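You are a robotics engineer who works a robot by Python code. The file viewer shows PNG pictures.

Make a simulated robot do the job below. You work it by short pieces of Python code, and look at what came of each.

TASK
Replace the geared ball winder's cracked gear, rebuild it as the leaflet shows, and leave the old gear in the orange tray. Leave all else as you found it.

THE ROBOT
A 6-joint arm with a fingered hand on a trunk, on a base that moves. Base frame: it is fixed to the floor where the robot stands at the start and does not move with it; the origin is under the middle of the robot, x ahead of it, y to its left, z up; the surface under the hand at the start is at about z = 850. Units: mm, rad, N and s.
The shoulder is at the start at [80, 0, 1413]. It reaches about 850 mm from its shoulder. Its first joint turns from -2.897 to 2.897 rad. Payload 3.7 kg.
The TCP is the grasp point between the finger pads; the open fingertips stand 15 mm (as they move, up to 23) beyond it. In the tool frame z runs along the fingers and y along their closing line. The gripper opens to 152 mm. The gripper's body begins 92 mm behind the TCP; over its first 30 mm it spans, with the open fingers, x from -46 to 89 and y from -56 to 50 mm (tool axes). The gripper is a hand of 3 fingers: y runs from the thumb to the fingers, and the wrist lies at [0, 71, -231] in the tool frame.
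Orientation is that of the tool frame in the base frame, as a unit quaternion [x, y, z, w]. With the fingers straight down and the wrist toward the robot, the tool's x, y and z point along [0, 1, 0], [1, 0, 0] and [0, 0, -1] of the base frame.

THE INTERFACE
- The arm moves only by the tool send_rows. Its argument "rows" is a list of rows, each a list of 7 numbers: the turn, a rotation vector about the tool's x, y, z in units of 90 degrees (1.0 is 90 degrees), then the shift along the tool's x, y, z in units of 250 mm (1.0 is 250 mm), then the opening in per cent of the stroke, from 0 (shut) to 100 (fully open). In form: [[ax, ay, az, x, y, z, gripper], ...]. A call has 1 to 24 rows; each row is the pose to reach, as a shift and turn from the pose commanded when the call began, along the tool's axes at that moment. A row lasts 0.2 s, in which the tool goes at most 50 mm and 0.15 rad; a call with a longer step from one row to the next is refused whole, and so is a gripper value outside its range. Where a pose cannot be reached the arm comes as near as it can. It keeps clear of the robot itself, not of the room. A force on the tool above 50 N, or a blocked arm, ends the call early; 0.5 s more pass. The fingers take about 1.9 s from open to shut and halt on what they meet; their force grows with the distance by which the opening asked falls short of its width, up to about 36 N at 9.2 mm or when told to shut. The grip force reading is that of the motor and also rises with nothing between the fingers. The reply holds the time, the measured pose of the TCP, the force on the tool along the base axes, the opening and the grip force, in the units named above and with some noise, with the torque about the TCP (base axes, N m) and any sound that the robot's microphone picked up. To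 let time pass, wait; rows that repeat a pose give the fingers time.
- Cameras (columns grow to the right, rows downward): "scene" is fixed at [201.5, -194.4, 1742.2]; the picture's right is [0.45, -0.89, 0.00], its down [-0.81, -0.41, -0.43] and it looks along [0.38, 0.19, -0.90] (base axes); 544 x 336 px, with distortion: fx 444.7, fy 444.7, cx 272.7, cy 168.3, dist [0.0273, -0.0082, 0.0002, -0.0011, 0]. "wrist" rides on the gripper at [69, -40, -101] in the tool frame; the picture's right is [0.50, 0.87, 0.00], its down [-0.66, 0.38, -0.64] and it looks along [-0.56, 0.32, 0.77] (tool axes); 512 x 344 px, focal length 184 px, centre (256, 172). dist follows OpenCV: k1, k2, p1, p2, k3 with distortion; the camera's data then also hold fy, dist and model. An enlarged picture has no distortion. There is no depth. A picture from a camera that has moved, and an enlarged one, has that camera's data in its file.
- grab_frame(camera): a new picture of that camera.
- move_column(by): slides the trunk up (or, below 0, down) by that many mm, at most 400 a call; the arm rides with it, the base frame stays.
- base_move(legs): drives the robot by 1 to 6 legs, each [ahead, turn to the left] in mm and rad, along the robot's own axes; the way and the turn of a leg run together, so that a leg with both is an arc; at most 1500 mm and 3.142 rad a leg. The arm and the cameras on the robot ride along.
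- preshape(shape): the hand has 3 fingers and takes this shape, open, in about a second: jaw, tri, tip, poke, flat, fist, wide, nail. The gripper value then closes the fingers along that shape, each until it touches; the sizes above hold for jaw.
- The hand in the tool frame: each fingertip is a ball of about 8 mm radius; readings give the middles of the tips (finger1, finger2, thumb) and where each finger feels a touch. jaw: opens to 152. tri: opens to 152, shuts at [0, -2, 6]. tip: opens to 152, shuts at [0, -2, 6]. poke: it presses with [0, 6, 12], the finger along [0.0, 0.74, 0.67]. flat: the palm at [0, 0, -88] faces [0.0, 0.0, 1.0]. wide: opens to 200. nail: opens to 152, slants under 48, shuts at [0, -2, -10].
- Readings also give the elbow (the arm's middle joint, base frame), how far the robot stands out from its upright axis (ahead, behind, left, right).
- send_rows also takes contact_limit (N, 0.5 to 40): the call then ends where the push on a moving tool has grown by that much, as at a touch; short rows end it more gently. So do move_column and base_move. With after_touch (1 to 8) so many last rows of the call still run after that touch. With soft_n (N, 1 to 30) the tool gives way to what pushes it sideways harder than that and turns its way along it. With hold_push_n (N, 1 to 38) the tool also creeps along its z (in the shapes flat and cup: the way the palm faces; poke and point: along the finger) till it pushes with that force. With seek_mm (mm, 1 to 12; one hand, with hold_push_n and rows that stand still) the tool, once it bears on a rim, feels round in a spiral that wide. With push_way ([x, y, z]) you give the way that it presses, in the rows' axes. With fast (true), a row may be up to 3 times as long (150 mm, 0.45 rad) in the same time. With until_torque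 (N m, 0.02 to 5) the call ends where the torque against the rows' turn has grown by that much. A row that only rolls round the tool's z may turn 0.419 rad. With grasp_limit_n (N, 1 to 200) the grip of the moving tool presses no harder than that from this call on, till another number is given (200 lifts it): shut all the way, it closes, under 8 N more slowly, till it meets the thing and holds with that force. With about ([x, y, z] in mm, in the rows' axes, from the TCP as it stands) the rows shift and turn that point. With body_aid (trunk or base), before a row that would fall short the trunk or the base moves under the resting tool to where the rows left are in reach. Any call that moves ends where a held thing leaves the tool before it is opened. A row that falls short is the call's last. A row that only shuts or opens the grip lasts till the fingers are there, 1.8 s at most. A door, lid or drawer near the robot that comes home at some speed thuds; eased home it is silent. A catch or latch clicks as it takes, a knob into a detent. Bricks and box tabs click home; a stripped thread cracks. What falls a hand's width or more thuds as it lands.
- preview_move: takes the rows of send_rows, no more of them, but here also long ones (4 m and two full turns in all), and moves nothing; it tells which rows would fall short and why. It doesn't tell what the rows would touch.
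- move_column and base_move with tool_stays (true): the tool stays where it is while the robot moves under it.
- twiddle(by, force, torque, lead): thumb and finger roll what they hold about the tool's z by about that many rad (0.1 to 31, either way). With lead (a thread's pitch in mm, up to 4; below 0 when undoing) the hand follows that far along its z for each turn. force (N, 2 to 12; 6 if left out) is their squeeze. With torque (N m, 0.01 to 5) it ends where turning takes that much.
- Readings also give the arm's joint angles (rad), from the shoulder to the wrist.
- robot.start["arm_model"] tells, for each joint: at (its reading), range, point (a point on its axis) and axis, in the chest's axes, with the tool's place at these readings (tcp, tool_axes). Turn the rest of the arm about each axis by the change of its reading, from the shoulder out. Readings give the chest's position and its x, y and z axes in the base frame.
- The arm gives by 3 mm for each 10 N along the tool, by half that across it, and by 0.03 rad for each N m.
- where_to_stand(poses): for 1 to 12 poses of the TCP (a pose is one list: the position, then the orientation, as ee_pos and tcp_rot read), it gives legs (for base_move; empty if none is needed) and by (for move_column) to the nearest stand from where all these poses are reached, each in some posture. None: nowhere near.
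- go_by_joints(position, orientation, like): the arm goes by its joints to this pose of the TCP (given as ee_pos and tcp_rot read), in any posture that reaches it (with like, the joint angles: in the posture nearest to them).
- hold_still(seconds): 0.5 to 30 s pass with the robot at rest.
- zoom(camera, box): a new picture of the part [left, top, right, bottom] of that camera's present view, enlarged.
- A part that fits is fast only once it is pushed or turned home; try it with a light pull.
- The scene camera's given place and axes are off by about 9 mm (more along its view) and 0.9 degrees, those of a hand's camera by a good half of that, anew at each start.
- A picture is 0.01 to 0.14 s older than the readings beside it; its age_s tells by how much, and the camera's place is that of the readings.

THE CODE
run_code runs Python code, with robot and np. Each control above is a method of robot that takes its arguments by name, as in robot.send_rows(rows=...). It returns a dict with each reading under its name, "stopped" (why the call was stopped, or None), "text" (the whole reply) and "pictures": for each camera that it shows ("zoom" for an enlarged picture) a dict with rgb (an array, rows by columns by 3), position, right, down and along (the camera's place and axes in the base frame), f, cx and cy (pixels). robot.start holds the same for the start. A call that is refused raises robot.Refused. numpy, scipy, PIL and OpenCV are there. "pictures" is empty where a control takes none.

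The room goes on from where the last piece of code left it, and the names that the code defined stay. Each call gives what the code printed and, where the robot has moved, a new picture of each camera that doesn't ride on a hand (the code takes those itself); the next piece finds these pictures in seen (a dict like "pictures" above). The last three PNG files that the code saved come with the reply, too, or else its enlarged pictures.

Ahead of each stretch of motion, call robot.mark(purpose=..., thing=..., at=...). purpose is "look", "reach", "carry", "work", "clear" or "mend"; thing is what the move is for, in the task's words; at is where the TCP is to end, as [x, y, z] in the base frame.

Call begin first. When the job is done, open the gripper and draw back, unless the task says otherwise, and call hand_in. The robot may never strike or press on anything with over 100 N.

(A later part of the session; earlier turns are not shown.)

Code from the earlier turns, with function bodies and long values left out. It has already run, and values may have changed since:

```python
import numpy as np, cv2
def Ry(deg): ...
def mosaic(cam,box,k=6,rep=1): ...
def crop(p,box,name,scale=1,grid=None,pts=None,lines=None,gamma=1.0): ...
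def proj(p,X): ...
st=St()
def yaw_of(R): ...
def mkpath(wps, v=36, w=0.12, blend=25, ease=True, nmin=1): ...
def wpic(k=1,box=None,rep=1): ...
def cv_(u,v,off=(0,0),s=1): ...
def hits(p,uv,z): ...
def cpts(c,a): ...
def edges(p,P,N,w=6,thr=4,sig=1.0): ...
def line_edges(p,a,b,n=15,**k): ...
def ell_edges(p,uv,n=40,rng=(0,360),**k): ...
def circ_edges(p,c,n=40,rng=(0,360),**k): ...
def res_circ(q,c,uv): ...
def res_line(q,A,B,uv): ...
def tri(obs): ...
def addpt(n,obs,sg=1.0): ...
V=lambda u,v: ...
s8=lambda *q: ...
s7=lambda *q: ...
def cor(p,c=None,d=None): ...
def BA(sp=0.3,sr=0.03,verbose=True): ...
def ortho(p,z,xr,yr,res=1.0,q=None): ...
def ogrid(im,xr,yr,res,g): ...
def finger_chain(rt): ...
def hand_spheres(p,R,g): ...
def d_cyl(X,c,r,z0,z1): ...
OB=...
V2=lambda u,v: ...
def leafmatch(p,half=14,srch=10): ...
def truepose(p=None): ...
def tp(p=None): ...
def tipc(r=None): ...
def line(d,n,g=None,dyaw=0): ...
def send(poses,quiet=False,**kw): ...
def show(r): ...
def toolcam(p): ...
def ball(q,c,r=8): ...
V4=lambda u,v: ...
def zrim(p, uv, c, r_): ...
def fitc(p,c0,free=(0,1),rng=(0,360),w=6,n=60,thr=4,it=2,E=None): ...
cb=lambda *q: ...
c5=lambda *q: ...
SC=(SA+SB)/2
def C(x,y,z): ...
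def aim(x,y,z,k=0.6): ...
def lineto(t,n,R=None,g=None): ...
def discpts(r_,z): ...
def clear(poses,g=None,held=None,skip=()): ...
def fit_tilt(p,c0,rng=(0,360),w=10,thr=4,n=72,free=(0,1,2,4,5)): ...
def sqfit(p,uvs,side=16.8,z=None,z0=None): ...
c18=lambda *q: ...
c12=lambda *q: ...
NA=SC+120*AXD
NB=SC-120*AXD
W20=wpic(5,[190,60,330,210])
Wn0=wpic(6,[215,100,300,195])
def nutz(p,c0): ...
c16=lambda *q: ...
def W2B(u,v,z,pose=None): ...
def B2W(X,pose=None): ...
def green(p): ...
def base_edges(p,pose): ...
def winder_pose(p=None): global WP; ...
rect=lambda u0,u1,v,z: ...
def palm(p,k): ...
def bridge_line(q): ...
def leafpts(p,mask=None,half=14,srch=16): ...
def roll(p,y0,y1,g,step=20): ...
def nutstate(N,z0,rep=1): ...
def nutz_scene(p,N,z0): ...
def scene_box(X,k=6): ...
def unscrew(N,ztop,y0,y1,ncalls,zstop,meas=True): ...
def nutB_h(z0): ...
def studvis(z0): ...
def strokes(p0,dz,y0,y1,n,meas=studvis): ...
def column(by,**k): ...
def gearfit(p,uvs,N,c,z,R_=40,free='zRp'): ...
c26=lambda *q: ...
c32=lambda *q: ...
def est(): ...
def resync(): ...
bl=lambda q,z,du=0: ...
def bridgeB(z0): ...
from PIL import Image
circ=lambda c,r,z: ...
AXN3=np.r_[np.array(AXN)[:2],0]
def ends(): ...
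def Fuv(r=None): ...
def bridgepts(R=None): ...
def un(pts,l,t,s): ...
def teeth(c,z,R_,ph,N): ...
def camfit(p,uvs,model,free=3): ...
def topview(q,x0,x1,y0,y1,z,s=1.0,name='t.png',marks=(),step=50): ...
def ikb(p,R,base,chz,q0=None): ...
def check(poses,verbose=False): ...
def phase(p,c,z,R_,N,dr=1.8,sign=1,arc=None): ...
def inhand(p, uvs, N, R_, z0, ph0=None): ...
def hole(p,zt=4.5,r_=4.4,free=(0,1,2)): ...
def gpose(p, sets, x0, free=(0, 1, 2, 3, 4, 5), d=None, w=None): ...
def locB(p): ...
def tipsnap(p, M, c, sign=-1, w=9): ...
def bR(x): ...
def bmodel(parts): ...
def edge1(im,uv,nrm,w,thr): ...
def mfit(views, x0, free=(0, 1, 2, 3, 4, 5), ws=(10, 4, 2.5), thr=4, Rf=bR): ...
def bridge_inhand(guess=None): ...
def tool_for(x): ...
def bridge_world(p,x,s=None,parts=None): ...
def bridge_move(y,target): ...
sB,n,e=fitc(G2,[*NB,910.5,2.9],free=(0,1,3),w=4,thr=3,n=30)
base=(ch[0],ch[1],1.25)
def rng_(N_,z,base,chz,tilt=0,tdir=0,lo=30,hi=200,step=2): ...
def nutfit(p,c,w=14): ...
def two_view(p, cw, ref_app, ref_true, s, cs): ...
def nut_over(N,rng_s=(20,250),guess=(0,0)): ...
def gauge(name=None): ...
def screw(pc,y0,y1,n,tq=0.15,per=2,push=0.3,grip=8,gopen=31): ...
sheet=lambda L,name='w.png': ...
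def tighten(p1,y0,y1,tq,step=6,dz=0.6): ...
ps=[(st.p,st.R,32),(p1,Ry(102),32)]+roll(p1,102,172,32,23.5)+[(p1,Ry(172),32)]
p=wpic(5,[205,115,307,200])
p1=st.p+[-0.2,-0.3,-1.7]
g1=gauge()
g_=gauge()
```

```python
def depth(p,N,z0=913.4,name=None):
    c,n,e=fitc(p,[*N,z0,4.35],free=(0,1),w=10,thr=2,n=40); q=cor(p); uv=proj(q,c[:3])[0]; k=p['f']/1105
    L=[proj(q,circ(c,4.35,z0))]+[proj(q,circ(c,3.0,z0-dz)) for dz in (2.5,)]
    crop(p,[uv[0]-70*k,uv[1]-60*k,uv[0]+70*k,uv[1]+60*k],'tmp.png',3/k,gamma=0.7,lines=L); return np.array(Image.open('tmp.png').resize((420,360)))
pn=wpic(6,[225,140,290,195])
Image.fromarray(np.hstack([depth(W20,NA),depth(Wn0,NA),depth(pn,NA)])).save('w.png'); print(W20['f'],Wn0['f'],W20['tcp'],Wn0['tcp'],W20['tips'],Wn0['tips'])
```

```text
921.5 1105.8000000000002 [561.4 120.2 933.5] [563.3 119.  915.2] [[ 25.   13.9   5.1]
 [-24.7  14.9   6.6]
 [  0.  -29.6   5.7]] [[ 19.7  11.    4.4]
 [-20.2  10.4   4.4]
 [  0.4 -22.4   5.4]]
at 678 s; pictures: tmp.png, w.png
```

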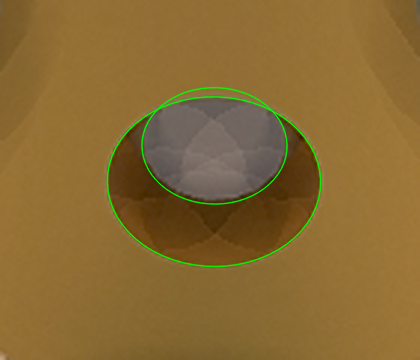

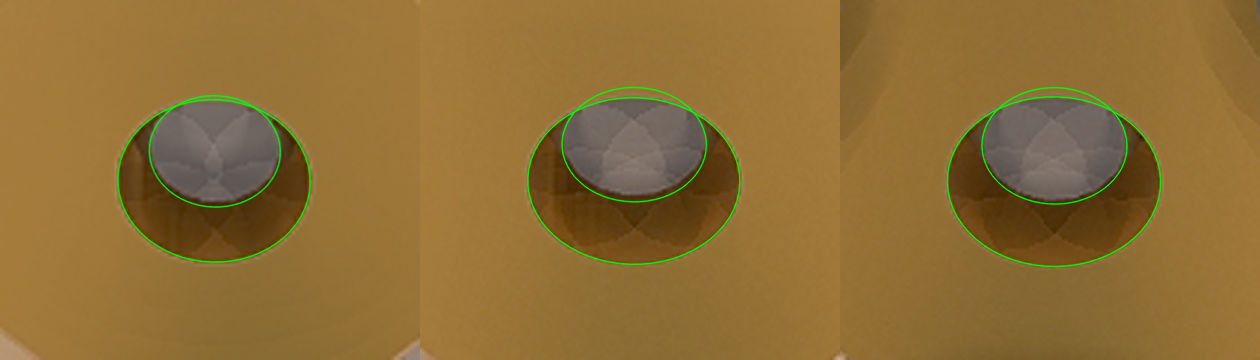

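```python
print(rng_((393.5,-409.2),873,base,1475,lo=70,hi=160,step=5), st.r['trunk travel left (down, up)'])
st.R=truepose()[1].copy(); st.p=np.array(st.r['ee_pos'],float)
robot.mark(purpose='clear',thing='brass nut',at=[*NA,985])
r=send([(st.p,st.R,38)],quiet=True)
r=column(66); resync()
robot.mark(purpose='reach',thing='second brass nut',at=[393.5,-409.2,874])
OB['nutA']=lambda X:d_cyl(X,NA,13.3,890,914)
ps=mkpath([(C(520,60,1036),124,38),(C(440,-200,1036),112,38),(C(393.5,-409.2,960),104,38),(C(393.5,-409.2,899),104,38)],v=40,blend=26); check(ps); clear(ps)
r=send(ps); tp()
p=wpic(5,[205,95,307,200]); q=cor(p); P_,R_=truepose(p)
crop(p,[0,0,510,525],'w.png',1.9,grid=50,gamma=0.8,lines=[proj(q,circ((393.5,-409.2),4.35,871.7)),proj(q,circ((393.5,-409.2),13.2,871.7))])
G4=mosaic('scene',[185,125,315,275],k=6); Image.fromarray(G4['rgb']).save('s.png')
```

```text
(70, 125) [-770.0, 70.0]
t 680.3 pos [564.1, 118.1, 981.7] yaw 126.1 F [-0.4, -0.1, 0.4] T [0.04, 0.0, 0.03] w 38.4 gf 0.1 tips [[24.2, 14.0, 5.9], [-23.8, 14.1, 5.9], [0.0, -26.9, 6.1]] q [0.96, -0.693, -1.496, -1.763] chz 1476.0
rows 18 ik err 0.0 q5min -1.77 q6min -2.55 q3min 1.08
clear {'wall': 21, 'guide': 20}
t 684.3 pos [388.5, -408.1, 899.2] yaw 103.8 F [0.3, 0.2, -0.8] T [-0.04, 0.0, -0.01] w 38.4 gf 0.1 tips [[24.2, 14.0, 5.9], [-23.8, 14.1, 5.9], [0.0, -26.9, 6.1]] q [1.091, -0.424, -0.941, -2.443] chz 1476.0
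true [ 390.15 -406.77  898.61] yaw 103.78 z-axis [0.05 0.16] true-cmd [-1.05  2.73 -1.69] true-ee [ 1.65  1.33 -0.59]
at 684 s; pictures: scene, w.png, s.png
```

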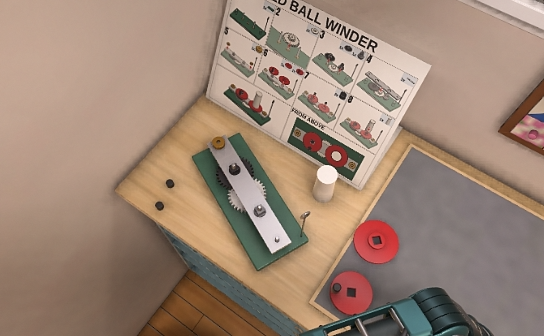

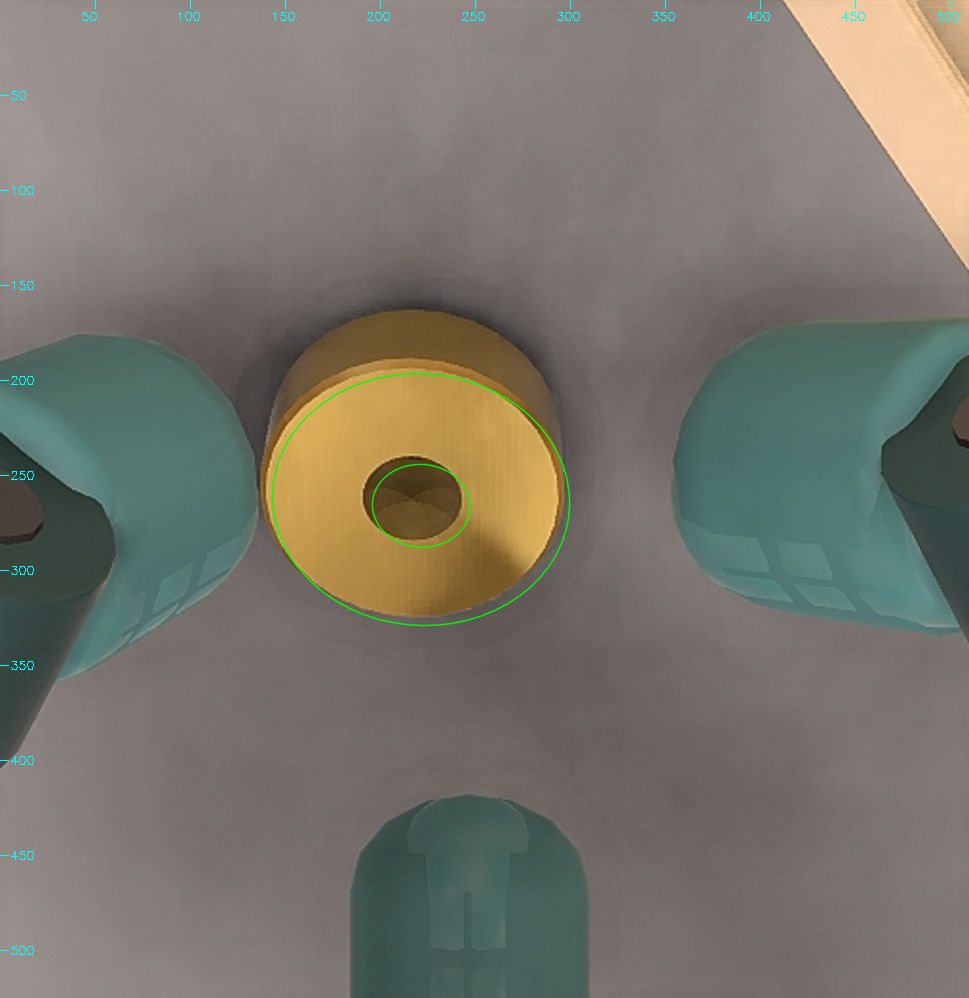

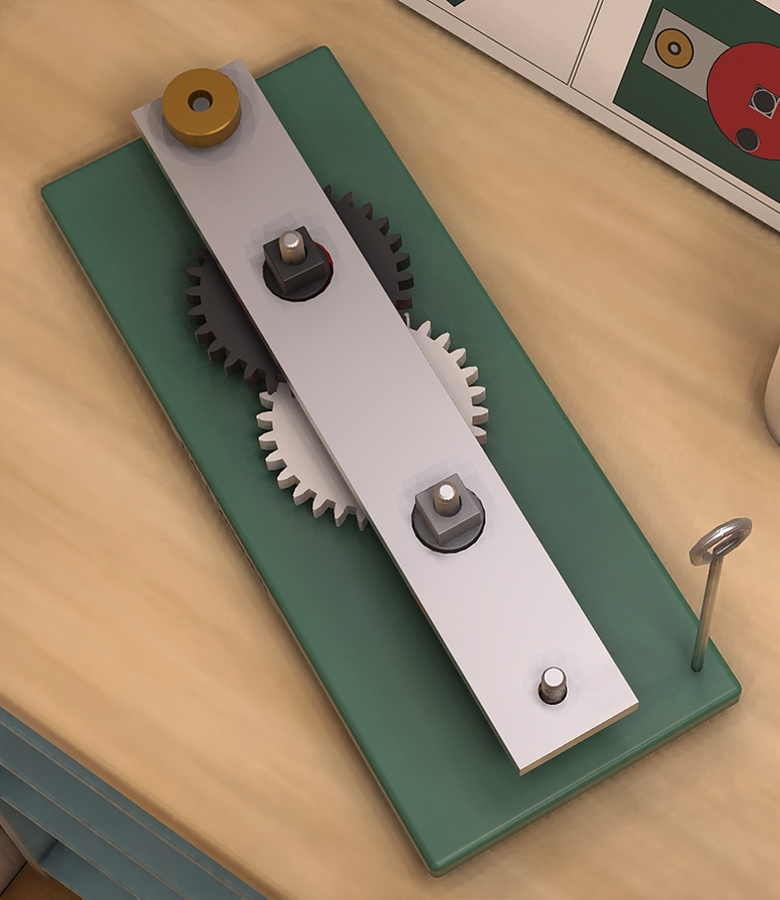

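```python
o_=nutfit(p,[393.5,-409.2,871.7]); rel=(o_[0]+o_[1]+o_[2])/3; print(rel)
t=st.p+rel+[0,0,2.8]
ps=lineto(t+[0,0,8],2,None,36)+[(t+[0,0,2],st.R,36),(t,st.R,36),(t,st.R,36)]
r=send(ps); tp()
p=wpic(5,[205,115,307,200]); P_,R_=truepose(p); o_=nutfit(p,[393.5,-409.2,871.7]); crop(p,[0,0,510,425],'w.png',1.5)
```

```text
nut-TCP: hole size [  2.91  -3.86 -26.09] rim [  4.96  -2.19 -29.35] 40 fixed z [  3.31  -3.53 -26.91] fixed xy [  3.87  -3.08 -28.03]
[  3.73  -3.19 -27.45]
t 685.6 pos [393.2, -410.8, 874.5] yaw 103.8 F [0.2, 0.1, 0.0] T [0.03, 0.01, -0.01] w 35.6 gf 0.0 tips [[22.9, 13.7, 6.3], [-22.8, 12.8, 6.4], [-0.4, -26.0, 5.9]] q [0.915, -0.473, -0.824, -2.37] chz 1476.0
true [ 394.42 -410.78  874.58] yaw 103.74 z-axis [0.12 0.06] true-cmd [-0.51  1.91 -1.07] true-ee [1.22 0.02 0.08]
nut-TCP: hole size [-1.04 -0.49 -2.23] rim [ 0.35  0.65 -3.82] 40 fixed z [-0.66 -0.14 -2.88] fixed xy [ 0.06  0.51 -4.13]
at 686 s; pictures: scene, w.png
```

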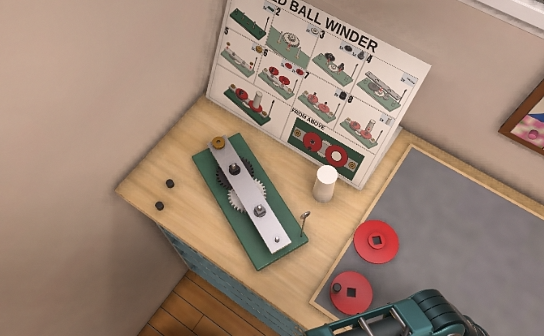

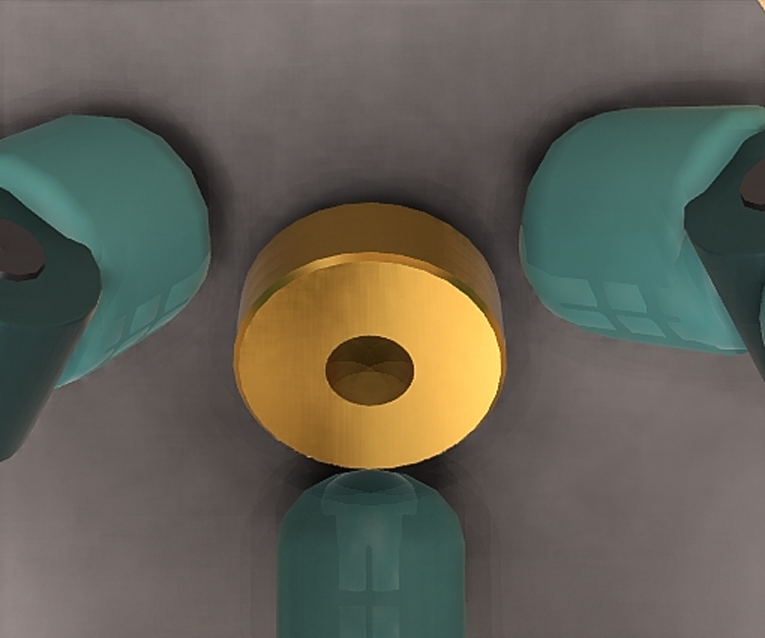

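```python
r=send([(st.p,st.R,0)]*3,grasp_limit_n=8); print(tipc())
robot.mark(purpose='carry',thing='second brass nut',at=[*NB,921])
BIAS=np.array([-0.3,1.7,-1.2])
ps=mkpath([(st.p+[0,0,70],None,0),(C(375,-170,955),100,0),(C(400,-75,950),100,0),(C(*NB,946),100,0),(C(*NB,933),100,0)],v=34,blend=16); check(ps); clear(ps,g=22)
```

```text
t 687.2 pos [393.2, -410.8, 874.5] yaw 103.8 F [-0.2, -0.5, -0.3] T [0.02, 0.01, -0.02] w 21.4 gf 5.2 tips [[17.4, 10.1, 6.0], [-17.2, 10.2, 6.9], [0.0, -17.0, 6.2]] q [0.915, -0.473, -0.824, -2.37] chz 1476.0
   | mean force: [0.02, -0.14, 0.13]
   | touch: [[12.1, 7.1, 5.3], [-10.4, 6.2, 6.6], [0.2, -11.7, 6.9]]
(array([0.08, 2.09]), np.float64(11.086888177332423))
rows 16 ik err 0.0 q5min -1.72 q6min -2.52 q3min 0.98
clear {'guide': 12, 'crankh': 42, 'shaftB': 33}
at 687 s; pictures: scene
```

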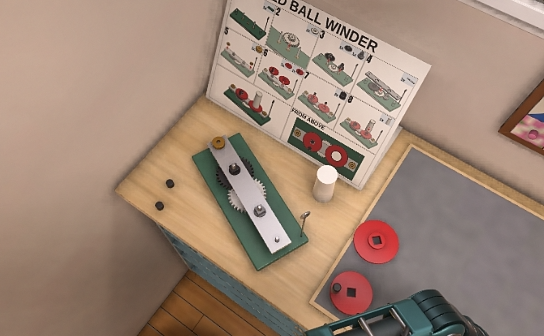

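```python
N2=np.array(NB)+[0.35,-2.0]+[0.35,-0.4]
ps=mkpath([(st.p+[0,0,70],None,0),(C(375,-170,955),100,0),(C(400,-75,950),100,0),(C(*N2,945),100,0),(C(*N2,931),100,0)],v=34,blend=16); clear(ps,g=22)
r=send(ps); tp()
p=wpic(5,[170,40,345,200]); q=cor(p); P_,R_=truepose(p)
crop(p,[0,0,875,800],'w.png',1.2,grid=50,gamma=0.8,lines=[proj(q,circ(sB,4.0,898.7))])
s=scene_box(np.r_[NB,920]); crop(s,[100,30,450,330],'s.png',3,lines=[proj(cor(s),circ(sB,13.2,P_[2]-3))])
```

```text
clear {'guide': 12, 'crankh': 42, 'shaftB': 34}
t 690.9 pos [437.4, -86.4, 933.6] yaw 99.9 F [0.1, -0.8, -0.9] T [0.02, -0.06, -0.01] w 22.0 gf 8.2 tips [[17.4, 10.1, 6.0], [-16.1, 8.7, 5.9], [0.0, -17.0, 6.2]] q [1.581, -0.696, -1.644, -1.791] chz 1475.3
   | touch: [[12.2, 6.9, 6.1], [-10.7, 6.8, 6.2], [0.1, -11.8, 6.2]]
true [439.28 -85.97 931.2 ] yaw 99.95 z-axis [-0.03 -0.08] true-cmd [ 1.71  1.68 -1.  ] true-ee [ 1.88  0.43 -2.4 ]
at 691 s; pictures: scene, w.png, s.png
```

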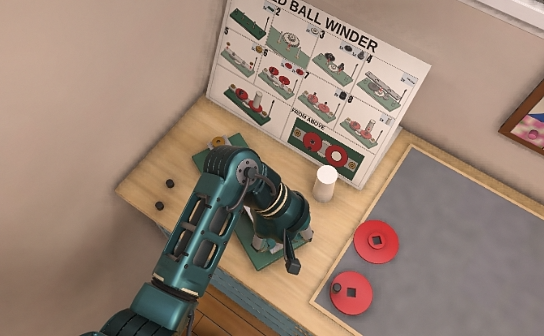

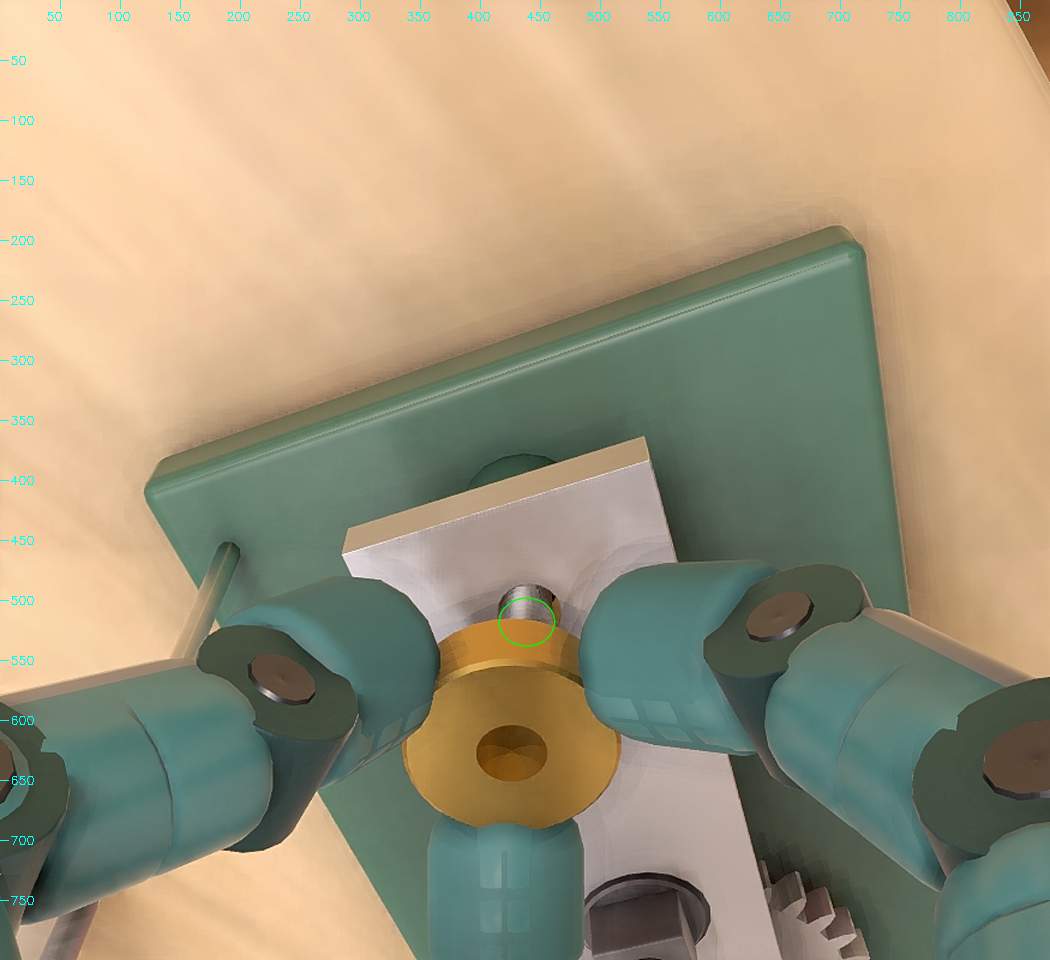

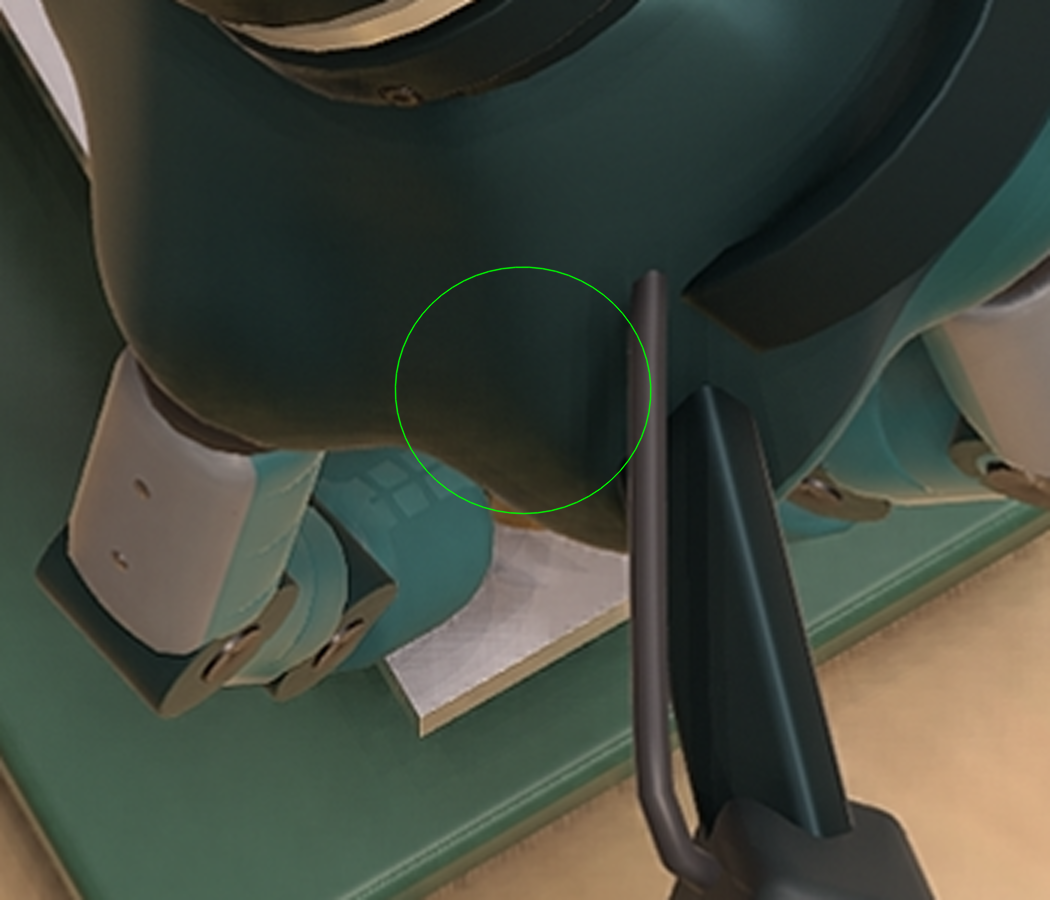

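```python
PS,TS=bmodel([('c',-120,4.55,(100,260)),('c',-52.5,12.2,(120,240)),('c',52.5,12.2,(120,240)),('l',-22,-135,100),('l',22,-135,-125)])
ve=np.linspace(-19,19,14); Pe=np.c_[0*ve-137,ve,0*ve]; Te=np.tile([0,1.,0],(14,1))
cn_=hits(cor(G4),np.array([(519.5,767.5),(638.5,702)]),898.7); print('scene corners',B2W(cn_[0,:2]),B2W(cn_[1,:2]))
xb,n,e=mfit([(G4,np.r_[PS,Pe],np.r_[TS,Te],None)],[*(np.array(SC)-0.6*AXN3[:2]),898.7,57.85,0,0],free=(0,1,3),ws=(4,2.5,2)); print('scene bridge',B2W(xb[:2]),xb[3],n,e)
p=wpic(5,[170,40,345,240]); P_,R_=truepose(p)
Pw,Tw=bmodel([('c',-52.5,12.2,(110,250)),('l',22,-136,-117),('l',22,-70,-45),('l',-22,-136,-130),('l',-22,-136,-130)])
xw,n,e=mfit([(p,np.r_[Pw,Pe,Pe],np.r_[Tw,Te,Te],None)],xb+[-1,-1,-1,0,0,0],free=(0,1,2),ws=(10,5,2.5)); d=xb[:3]-xw[:3]; print('camera shift',d,n,e)
crop(p,[200,300,750,900],'w.png',1.7,pts=proj(cor(p),np.r_[Pw,Pe]@bR(xw).T+xw[:3]))
cw,n,e=fitc(p,[*P_[:2],P_[2]-2.8,4.35],free=(0,1),w=14,thr=2,n=40); print('nut',cw[:3]+d-[*sB[:2],0],n,e, 'nut-TCP',cw[:3]-P_)
```

```text
scene corners [-137.12   21.86] [-138.03  -21.64]
scene bridge [-0.62 -0.36] 57.62583212750128 154 0.27
camera shift [0.51 0.44 0.51] 106 0.25
nut [  2.42  -0.55 928.91] 40 0.4721757238241798 nut-TCP [-0.36  1.1  -2.8 ]
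at 691 s; pictures: w.png
```

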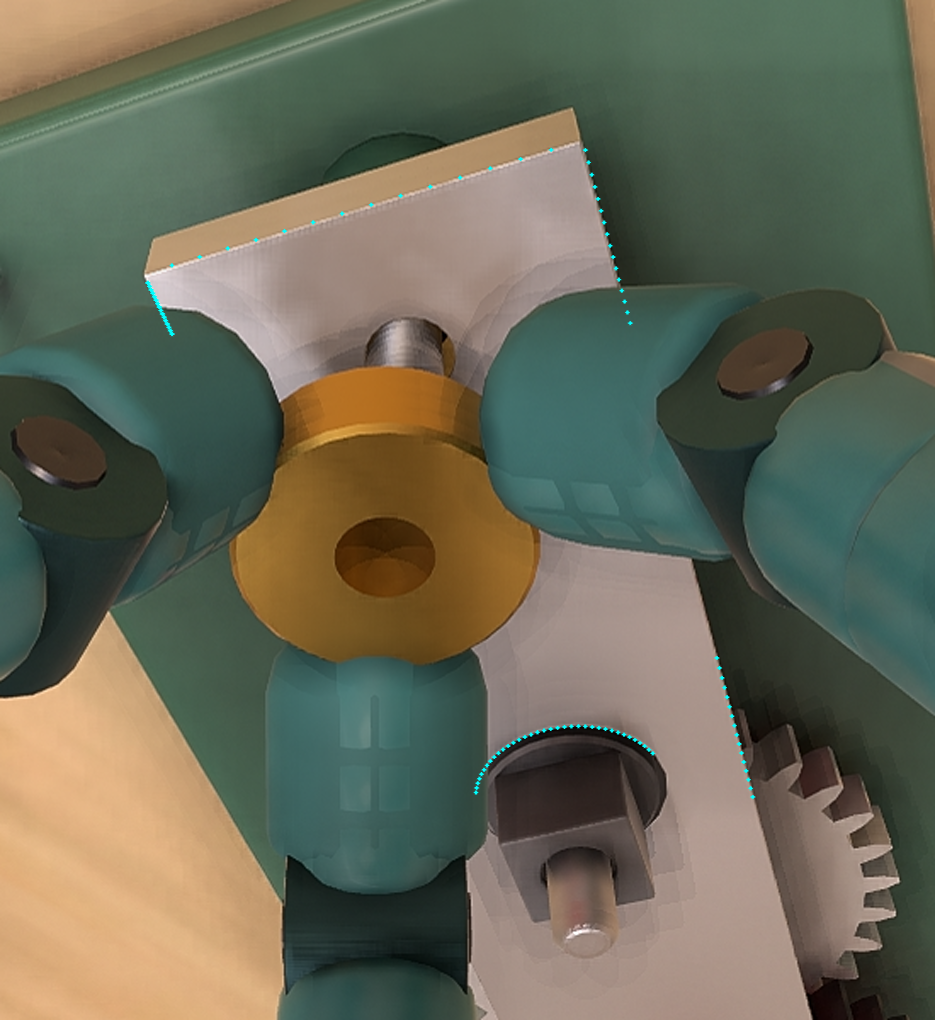

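```python
t=st.p+[-1.8,0.4,-2]
r=send(lineto(t,2)+[(t,st.R,0)],quiet=True)
def nutB_meas():
    p=wpic(5,[170,40,345,240]); P_,R_=truepose(p)
    xw,n,e=mfit([(p,np.r_[Pw,Pe,Pe],np.r_[Tw,Te,Te],None)],xb+[-.5,-.5,-.5,0,0,0],free=(0,1,2),ws=(14,7,4,2.5)); d=xb[:3]-xw[:3]
    cw,n2,e2=fitc(p,[*P_[:2],P_[2]-2.8,4.35],free=(0,1),w=14,thr=2,n=40); print('shift',d,n,e,'nut',cw[:3]+d-[*sB[:2],0],e2,'TCP',P_+d)
    crop(p,[200,300,750,900],'w.png',1.5,pts=proj(cor(p),np.r_[Pw,Pe]@bR(xw).T+xw[:3])); return cw[:3]+d-[*sB[:2],0]
off=nutB_meas()
```

```text
shift [ 0.    0.59 -0.53] 87 0.24 nut [  0.76   0.11 926.26] 0.4851143239187062 TCP [438.13 -84.87 929.06]
at 692 s; pictures: scene, w.png
```

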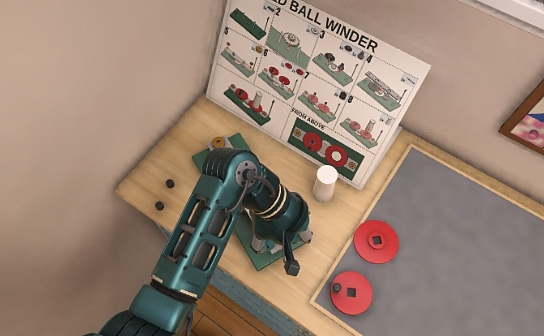

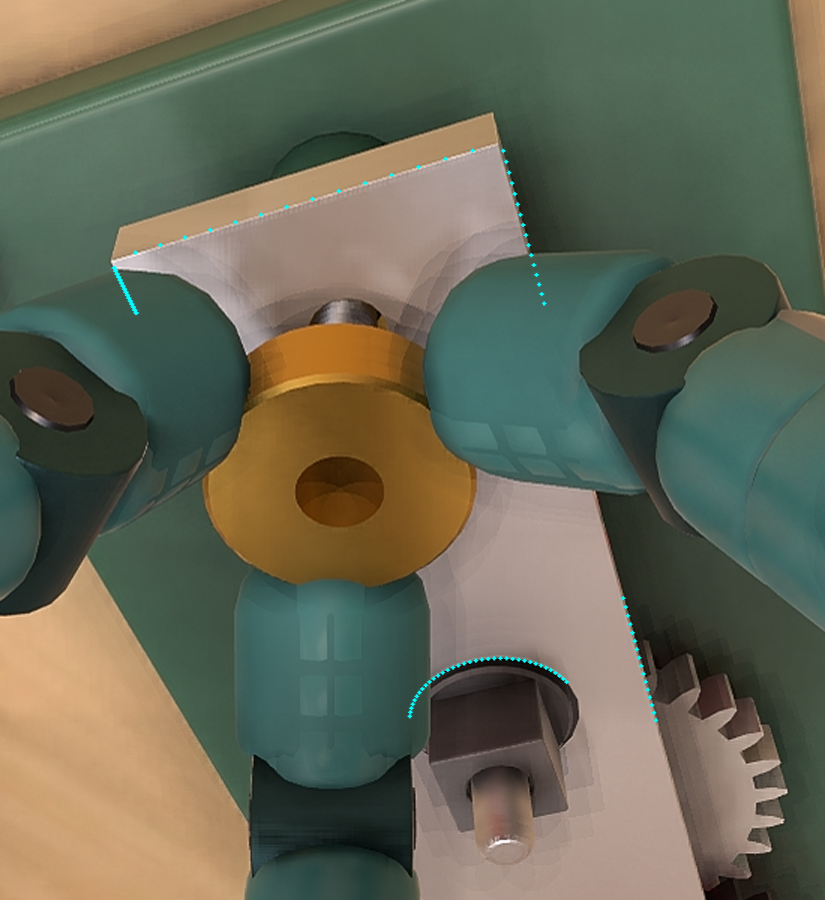

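```python
t=st.p+[-0.5,0,0]
r=send([(t+[0,0,-z],st.R,0) for z in np.arange(1,10.5,1.2)],contact_limit=2.5); Fuv(); off=nutB_meas()
robot.mark(purpose='work',thing='second brass nut',at=[*NB,916])
ecc=lambda y:1.15*np.array([np.cos(np.radians(y+8)),np.sin(np.radians(y+8)),0])
ps=[(st.p,st.R,0)]*3+[(st.p+ecc(100)-ecc(y),Ry(y),0) for y in np.linspace(100,64,6)[1:]]; ps+=ps[-1:]
check([(a_-[0,0,2],b_,c_) for a_,b_,c_ in ps])
r=send(ps,hold_push_n=2.5); tp(); Fuv()
p=wpic(5,[205,115,307,200]); P_,R_=truepose(p); o_=nutfit(p,[*sB[:2],P_[2]-2],w=8); crop(p,[0,0,510,425],'w.png',2)
```

```text
t 693.4 pos [435.0, -86.4, 925.7] yaw 99.9 F [0.0, 0.1, 1.1] T [-0.03, 0.0, 0.02] w 22.0 gf 7.8 tips [[17.4, 10.1, 6.0], [-16.1, 8.7, 5.9], [0.0, -17.0, 6.2]] q [1.567, -0.695, -1.625, -1.775] chz 1475.3
   | touch: [[12.3, 7.0, 6.2], [-10.6, 6.4, 5.8], [0.0, -12.5, 7.1]]
   | stopped in row 7: the force on the tool changed by as much as was asked; the commanded pose now lies on the row's line, as far along as the tool got
Fuvz [0.08 0.05 1.1 ] Tuvz [-0.02  0.03  0.02]
shift [ 0.38  1.05 -0.6 ] 77 0.27 nut [ -0.02  -0.68 921.85] 0.5792605194304098 TCP [437.11 -85.72 924.65]
rows 9 ik err 0.0 q5min -1.96 q6min -1.77 q3min 1.38
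t 695.4 pos [436.2, -85.9, 923.5] yaw 63.4 F [-0.1, 0.6, -0.4] T [0.02, -0.01, 0.0] w 21.6 gf 5.3 tips [[17.4, 10.1, 6.0], [-17.0, 9.8, 6.2], [0.0, -17.0, 6.2]] q [1.367, -0.661, -1.962, -1.246] chz 1475.5
   | touch: [[11.5, 6.8, 5.7], [-12.0, 6.5, 6.1], [1.2, -12.4, 5.8]]
true [437.68 -84.93 921.79] yaw 63.51 z-axis [ 0.07 -0.13] true-cmd [ 1.48  0.97 -1.71] true-ee [ 1.48  0.97 -1.71]
Fuvz [ 0.45  0.4  -0.4 ] Tuvz [ 0.   -0.02  0.  ]
nut-TCP: hole size [-0.44  0.79 -1.65] rim [-2.    0.75  0.41] 35 fixed z [-0.17  0.8  -2.  ] fixed xy [-0.66  0.79 -1.37]
at 695 s; pictures: scene, w.png
```

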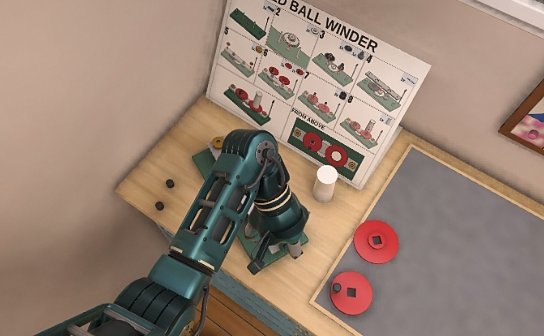

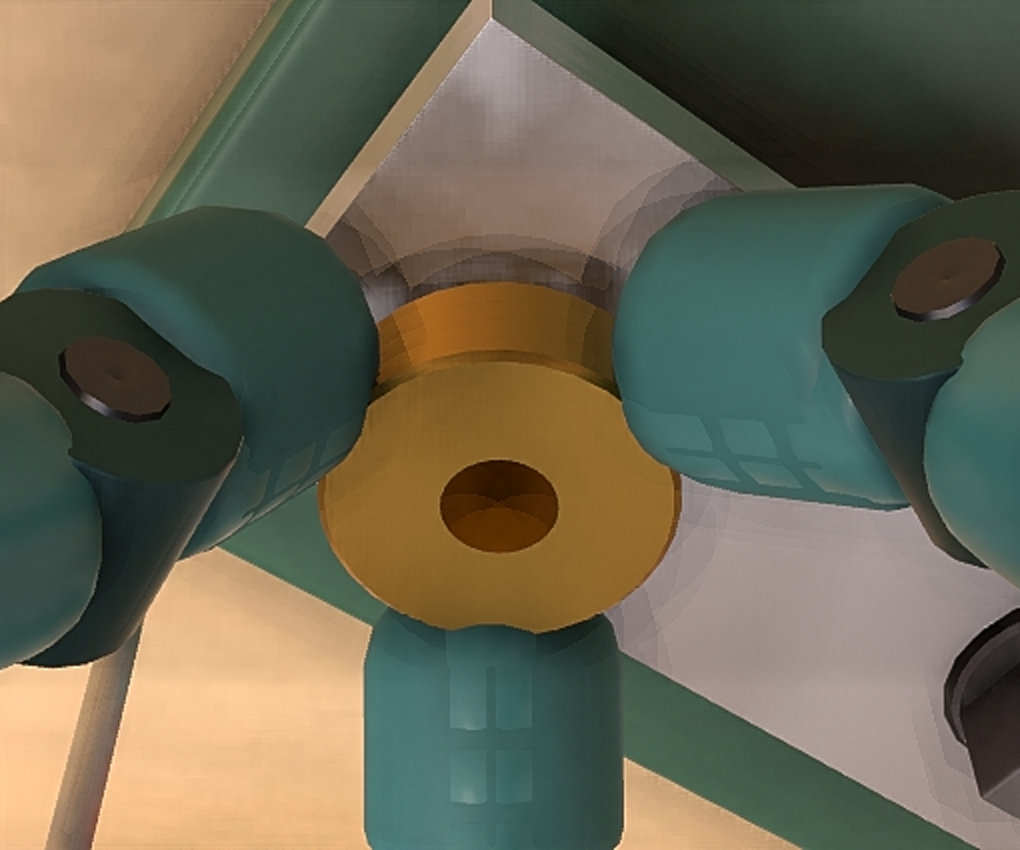

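```python
st.R=truepose()[1].copy()
p0=st.p.copy()
r=send([(p0+[0,0,-z],Ry(63.5),0) for z in np.arange(0.8,6,0.8)],contact_limit=4); tp(); Fuv()
g0=gauge(); sheet([g0['rgb']])
```

```text
t 697.6 pos [436.0, -85.8, 919.3] yaw 63.8 F [2.2, 0.8, 1.5] T [-0.02, -0.01, -0.01] w 22.0 gf 8.0 tips [[16.6, 9.3, 5.0], [-17.0, 9.8, 6.2], [0.0, -17.0, 6.2]] q [1.354, -0.66, -1.951, -1.241] chz 1475.5
   | touch: [[11.2, 6.9, 5.3], [-11.2, 6.1, 5.8], [-0.5, -11.7, 5.7]]
   | stopped in row 7: the force on the tool changed by as much as was asked; the commanded pose now lies on the row's line, as far along as the tool got
true [436.79 -84.71 918.08] yaw 63.73 z-axis [ 0.2  -0.07] true-cmd [ 0.59  1.19 -1.22] true-ee [ 0.79  1.09 -1.22]
Fuvz [ 1.85 -1.44  1.5 ] Tuvz [-0.02  0.01 -0.01]
at 698 s; pictures: scene, w.png
```

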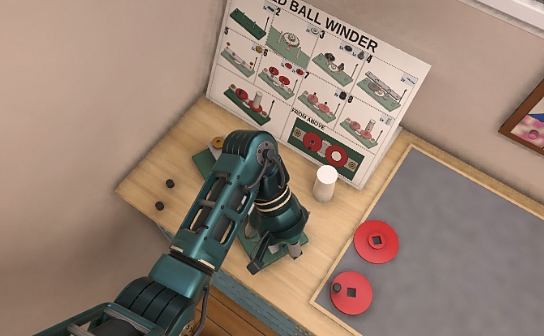

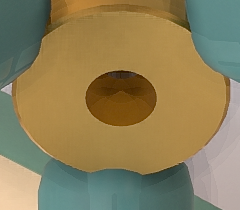

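```python
def screw(pc,y0,y1,n,tq=0.15,per=3,push=0.3,grip=8,gopen=31):
    dz=1.25*abs(y1-y0)/360; k_=0; ims=[]
    while k_<n:
        pa=[]
        for j in range(min(per,n-k_)):
            p1=pc-[0,0,dz*k_]; k_+=1; cur=st.p if j==0 else pa[-1][0]; yc=yaw_of(st.R)%360 if j==0 else y1
            pa+=[(cur,Ry(yc),gopen)]
            if np.linalg.norm(p1-cur)>1: yc+=6; pa+=[(p1,Ry(yc),gopen)]
            pa+=roll(p1,yc,y0,gopen,23)+[(p1,Ry(y0),0)]
            rr=roll(p1,y0,y1,0,15.1); pa+=[(p1-[0,0,(dz+push)*(i+1)/len(rr)],R_,0) for i,(_,R_,g_) in enumerate(rr)]
        r=send(pa,quiet=True,grasp_limit_n=grip,until_torque=tq)
        g_=gauge(); ims.append(g_['rgb'])
        print('t',r['time'],'strokes',k_,'z',r['ee_pos'],'F',r['wrist_force'],'Tz',r['ft_torque'][2],'w',r['grip_width'],'touch z',[t[2] for t in r.get('touch',[]) if t],[l for l in r['text'].split('\n') if 'heard' in l])
        if r['stopped'] or r['grip_width']>26: break
    return pc-[0,0,dz*k_],ims
st.R=Ry(63.5); pc=st.p+[0.6,0.7,1.5]
check([(pc,Ry(y),0) for y in (105,80,61)])
pc,ims=screw(pc,105,61,9)
sheet([g0['rgb']]+ims)
```

```text
rows 3 ik err 0.0 q5min -1.98 q6min -1.83 q3min 1.34
t 706.8 strokes 3 z [436.0, -84.7, 919.8] F [2.1, 0.6, -0.8] Tz 0.05 w 23.2 touch z [6.3, 5.9, 6.6] []
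t 716.1 strokes 6 z [436.1, -84.5, 919.3] F [0.2, -0.1, 0.2] Tz 0.03 w 21.0 touch z [6.0, 5.2, 6.0] []
t 725.6 strokes 9 z [435.8, -84.9, 919.7] F [-1.4, 1.0, 0.2] Tz 0.04 w 21.3 touch z [5.3, 6.0, 5.5] []
at 726 s; pictures: scene, w.png
```

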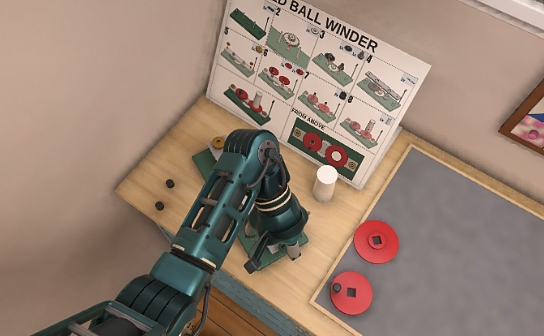

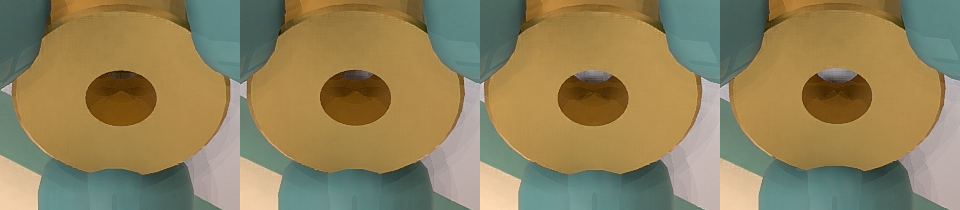

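```python
pc,ims2=screw(pc+[0,0,0.3],105,60,21,tq=0.16)
sheet(ims2)
pn=wpic(6,[225,140,290,195]); Image.fromarray(np.hstack([depth(Wn0,NA),depth(pn,sB[:2],914)])).save('d.png')
```

```text
t 735.5 strokes 3 z [435.1, -84.7, 918.8] F [-0.9, -0.7, 3.6] Tz 0.03 w 23.1 touch z [5.9, 6.6, 5.4] []
t 744.2 strokes 6 z [435.4, -85.0, 918.3] F [2.5, 1.8, 1.0] Tz 0.03 w 22.6 touch z [6.3, 6.1, 4.9] []
t 753.1 strokes 9 z [437.5, -85.1, 918.2] F [1.2, 0.6, 1.0] Tz 0.02 w 24.6 touch z [5.5, 5.8, 4.8] []
t 762.3 strokes 12 z [436.5, -84.1, 916.6] F [-2.2, 1.0, -0.3] Tz 0.02 w 22.5 touch z [5.8, 5.1, 6.2] []
t 771.9 strokes 15 z [436.6, -84.2, 916.1] F [1.1, 0.5, 0.5] Tz 0.01 w 24.2 touch z [6.0, 5.7, 5.4] []
t 780.5 strokes 18 z [436.0, -85.3, 915.1] F [1.2, 2.2, 0.7] Tz 0.03 w 21.8 touch z [5.8, 5.9, 5.8] []
t 789.4 strokes 21 z [435.7, -85.7, 914.6] F [-0.8, 0.6, 0.2] Tz 0.04 w 23.7 touch z [5.5, 6.1, 6.0] []
at 789 s; pictures: scene, w.png, tmp.png, d.png
```

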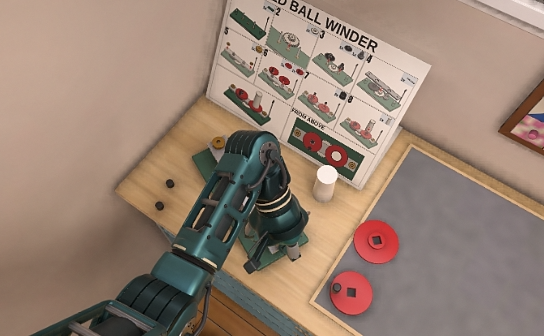

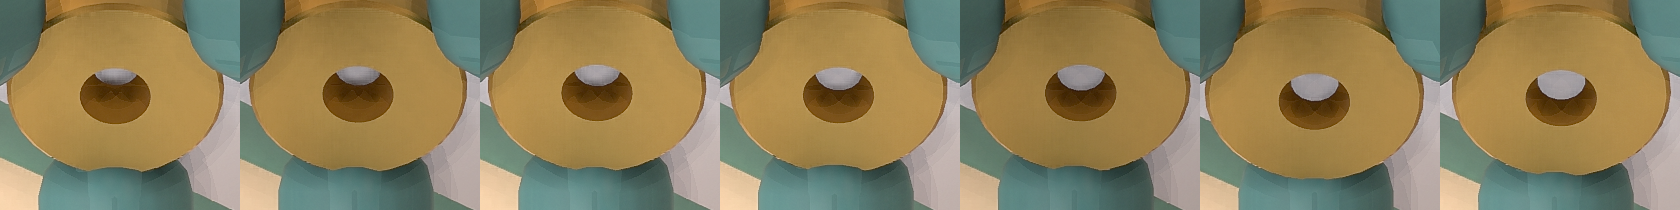

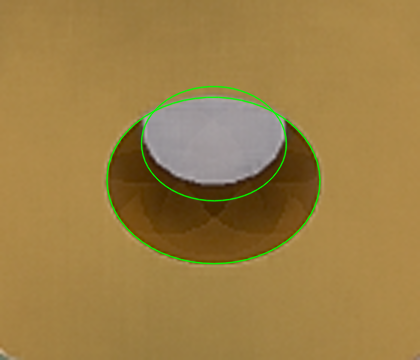

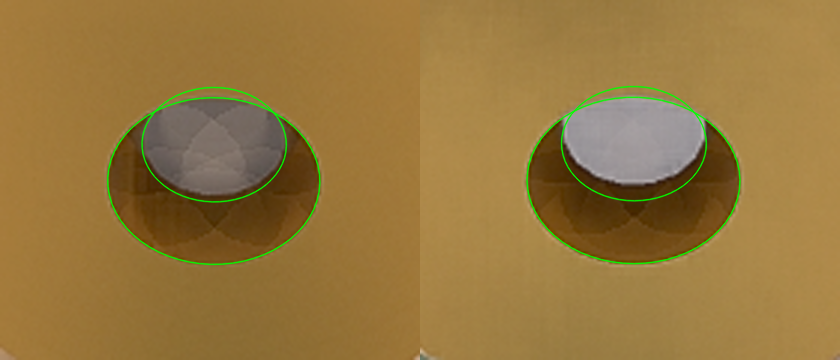

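```python
pc=pc+[0.3,0.4,2.0]
pc,ims3=screw(pc,105,60,8,tq=0.24,per=2,push=0.1,grip=14,gopen=32)
sheet(ims3); print(st.r['stopped'])
pn=wpic(6,[225,140,290,195]); Image.fromarray(np.hstack([depth(Wn0,NA),depth(pn,sB[:2],913.4)])).save('d.png')
```

```text
t 796.4 strokes 2 z [436.6, -86.3, 917.6] F [1.0, 0.0, -1.8] Tz -0.01 w 22.6 touch z [6.1, 5.9, 6.7] []
t 802.9 strokes 4 z [436.9, -84.3, 917.8] F [-0.1, -0.3, 0.3] Tz 0.05 w 22.8 touch z [5.8, 4.7, 5.8] []
t 809.2 strokes 6 z [436.6, -84.6, 916.9] F [-0.2, 1.9, 2.2] Tz 0.25 w 21.2 touch z [6.3, 6.5, 6.2] []
t 816.4 strokes 8 z [437.2, -85.8, 916.7] F [-0.6, -1.1, -0.2] Tz 0.17 w 21.9 touch z [6.8, 5.5, 6.4] []
None
at 816 s; pictures: scene, w.png, tmp.png, d.png
```

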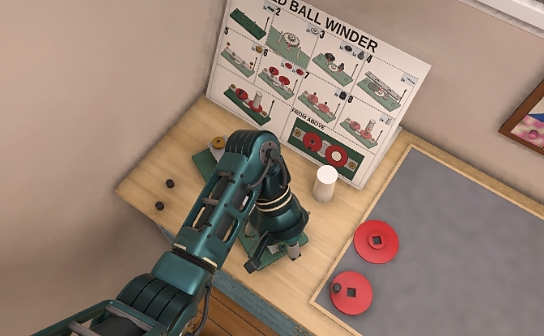

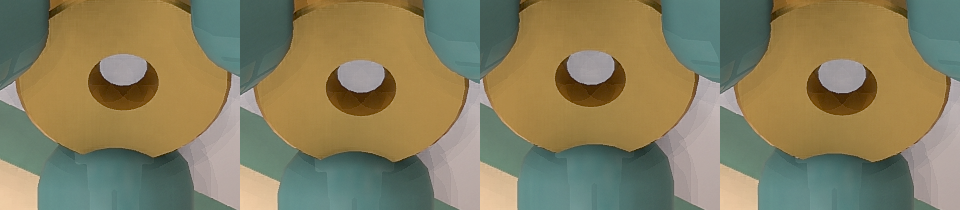

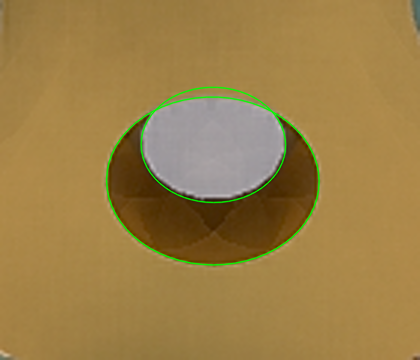

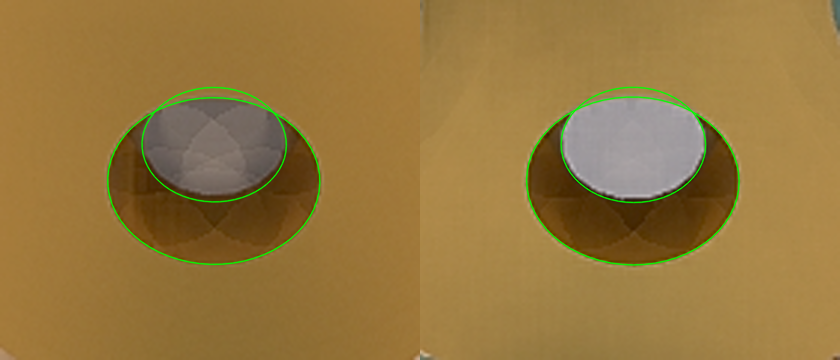

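```python
OB['nutB']=lambda X:d_cyl(X,sB[:2],13.3,890,914)
st.R=Ry(60); resync()
ps=mkpath([(st.p+[0,0,12],72,34),(C(*NB,948),92,34),(C(400,-75,955),100,34),(C(375,-170,972),106,50),(C(419,-251,975),110,96)],v=30,blend=12); check(ps); clear(ps)
s=mosaic('scene',[325,215,405,320],k=6); q=cor(s)
cr,n,e=fitc(s,[419,-251,868.3,40],free=(0,1,3),w=10,thr=3,n=80,rng=(-120,70)); print(cr,n,e)
cs_,n,e=fitc(s,[534.3,-254,862.3,45],free=(0,1,3),w=10,thr=3,n=80,rng=(-120,70)); print(cs_,n,e)
crop(s,[0,0,480,630],'s.png',1.7,grid=50,lines=[proj(q,circ(cr,cr[3],cr[2])),proj(q,circ(cs_,cs_[3],cs_[2]))])
```

```text
rows 14 ik err 0.0 q5min -1.95 q6min -2.40 q3min 1.34
clear {'guide': 12, 'shaftB': 35, 'nutB': -11}
[ 418.68 -250.58  868.3    39.83] 42 0.11883915766076683
[ 535.07 -255.75  862.3    44.88] 42 0.15201581863569713
at 816 s; pictures: s.png
```

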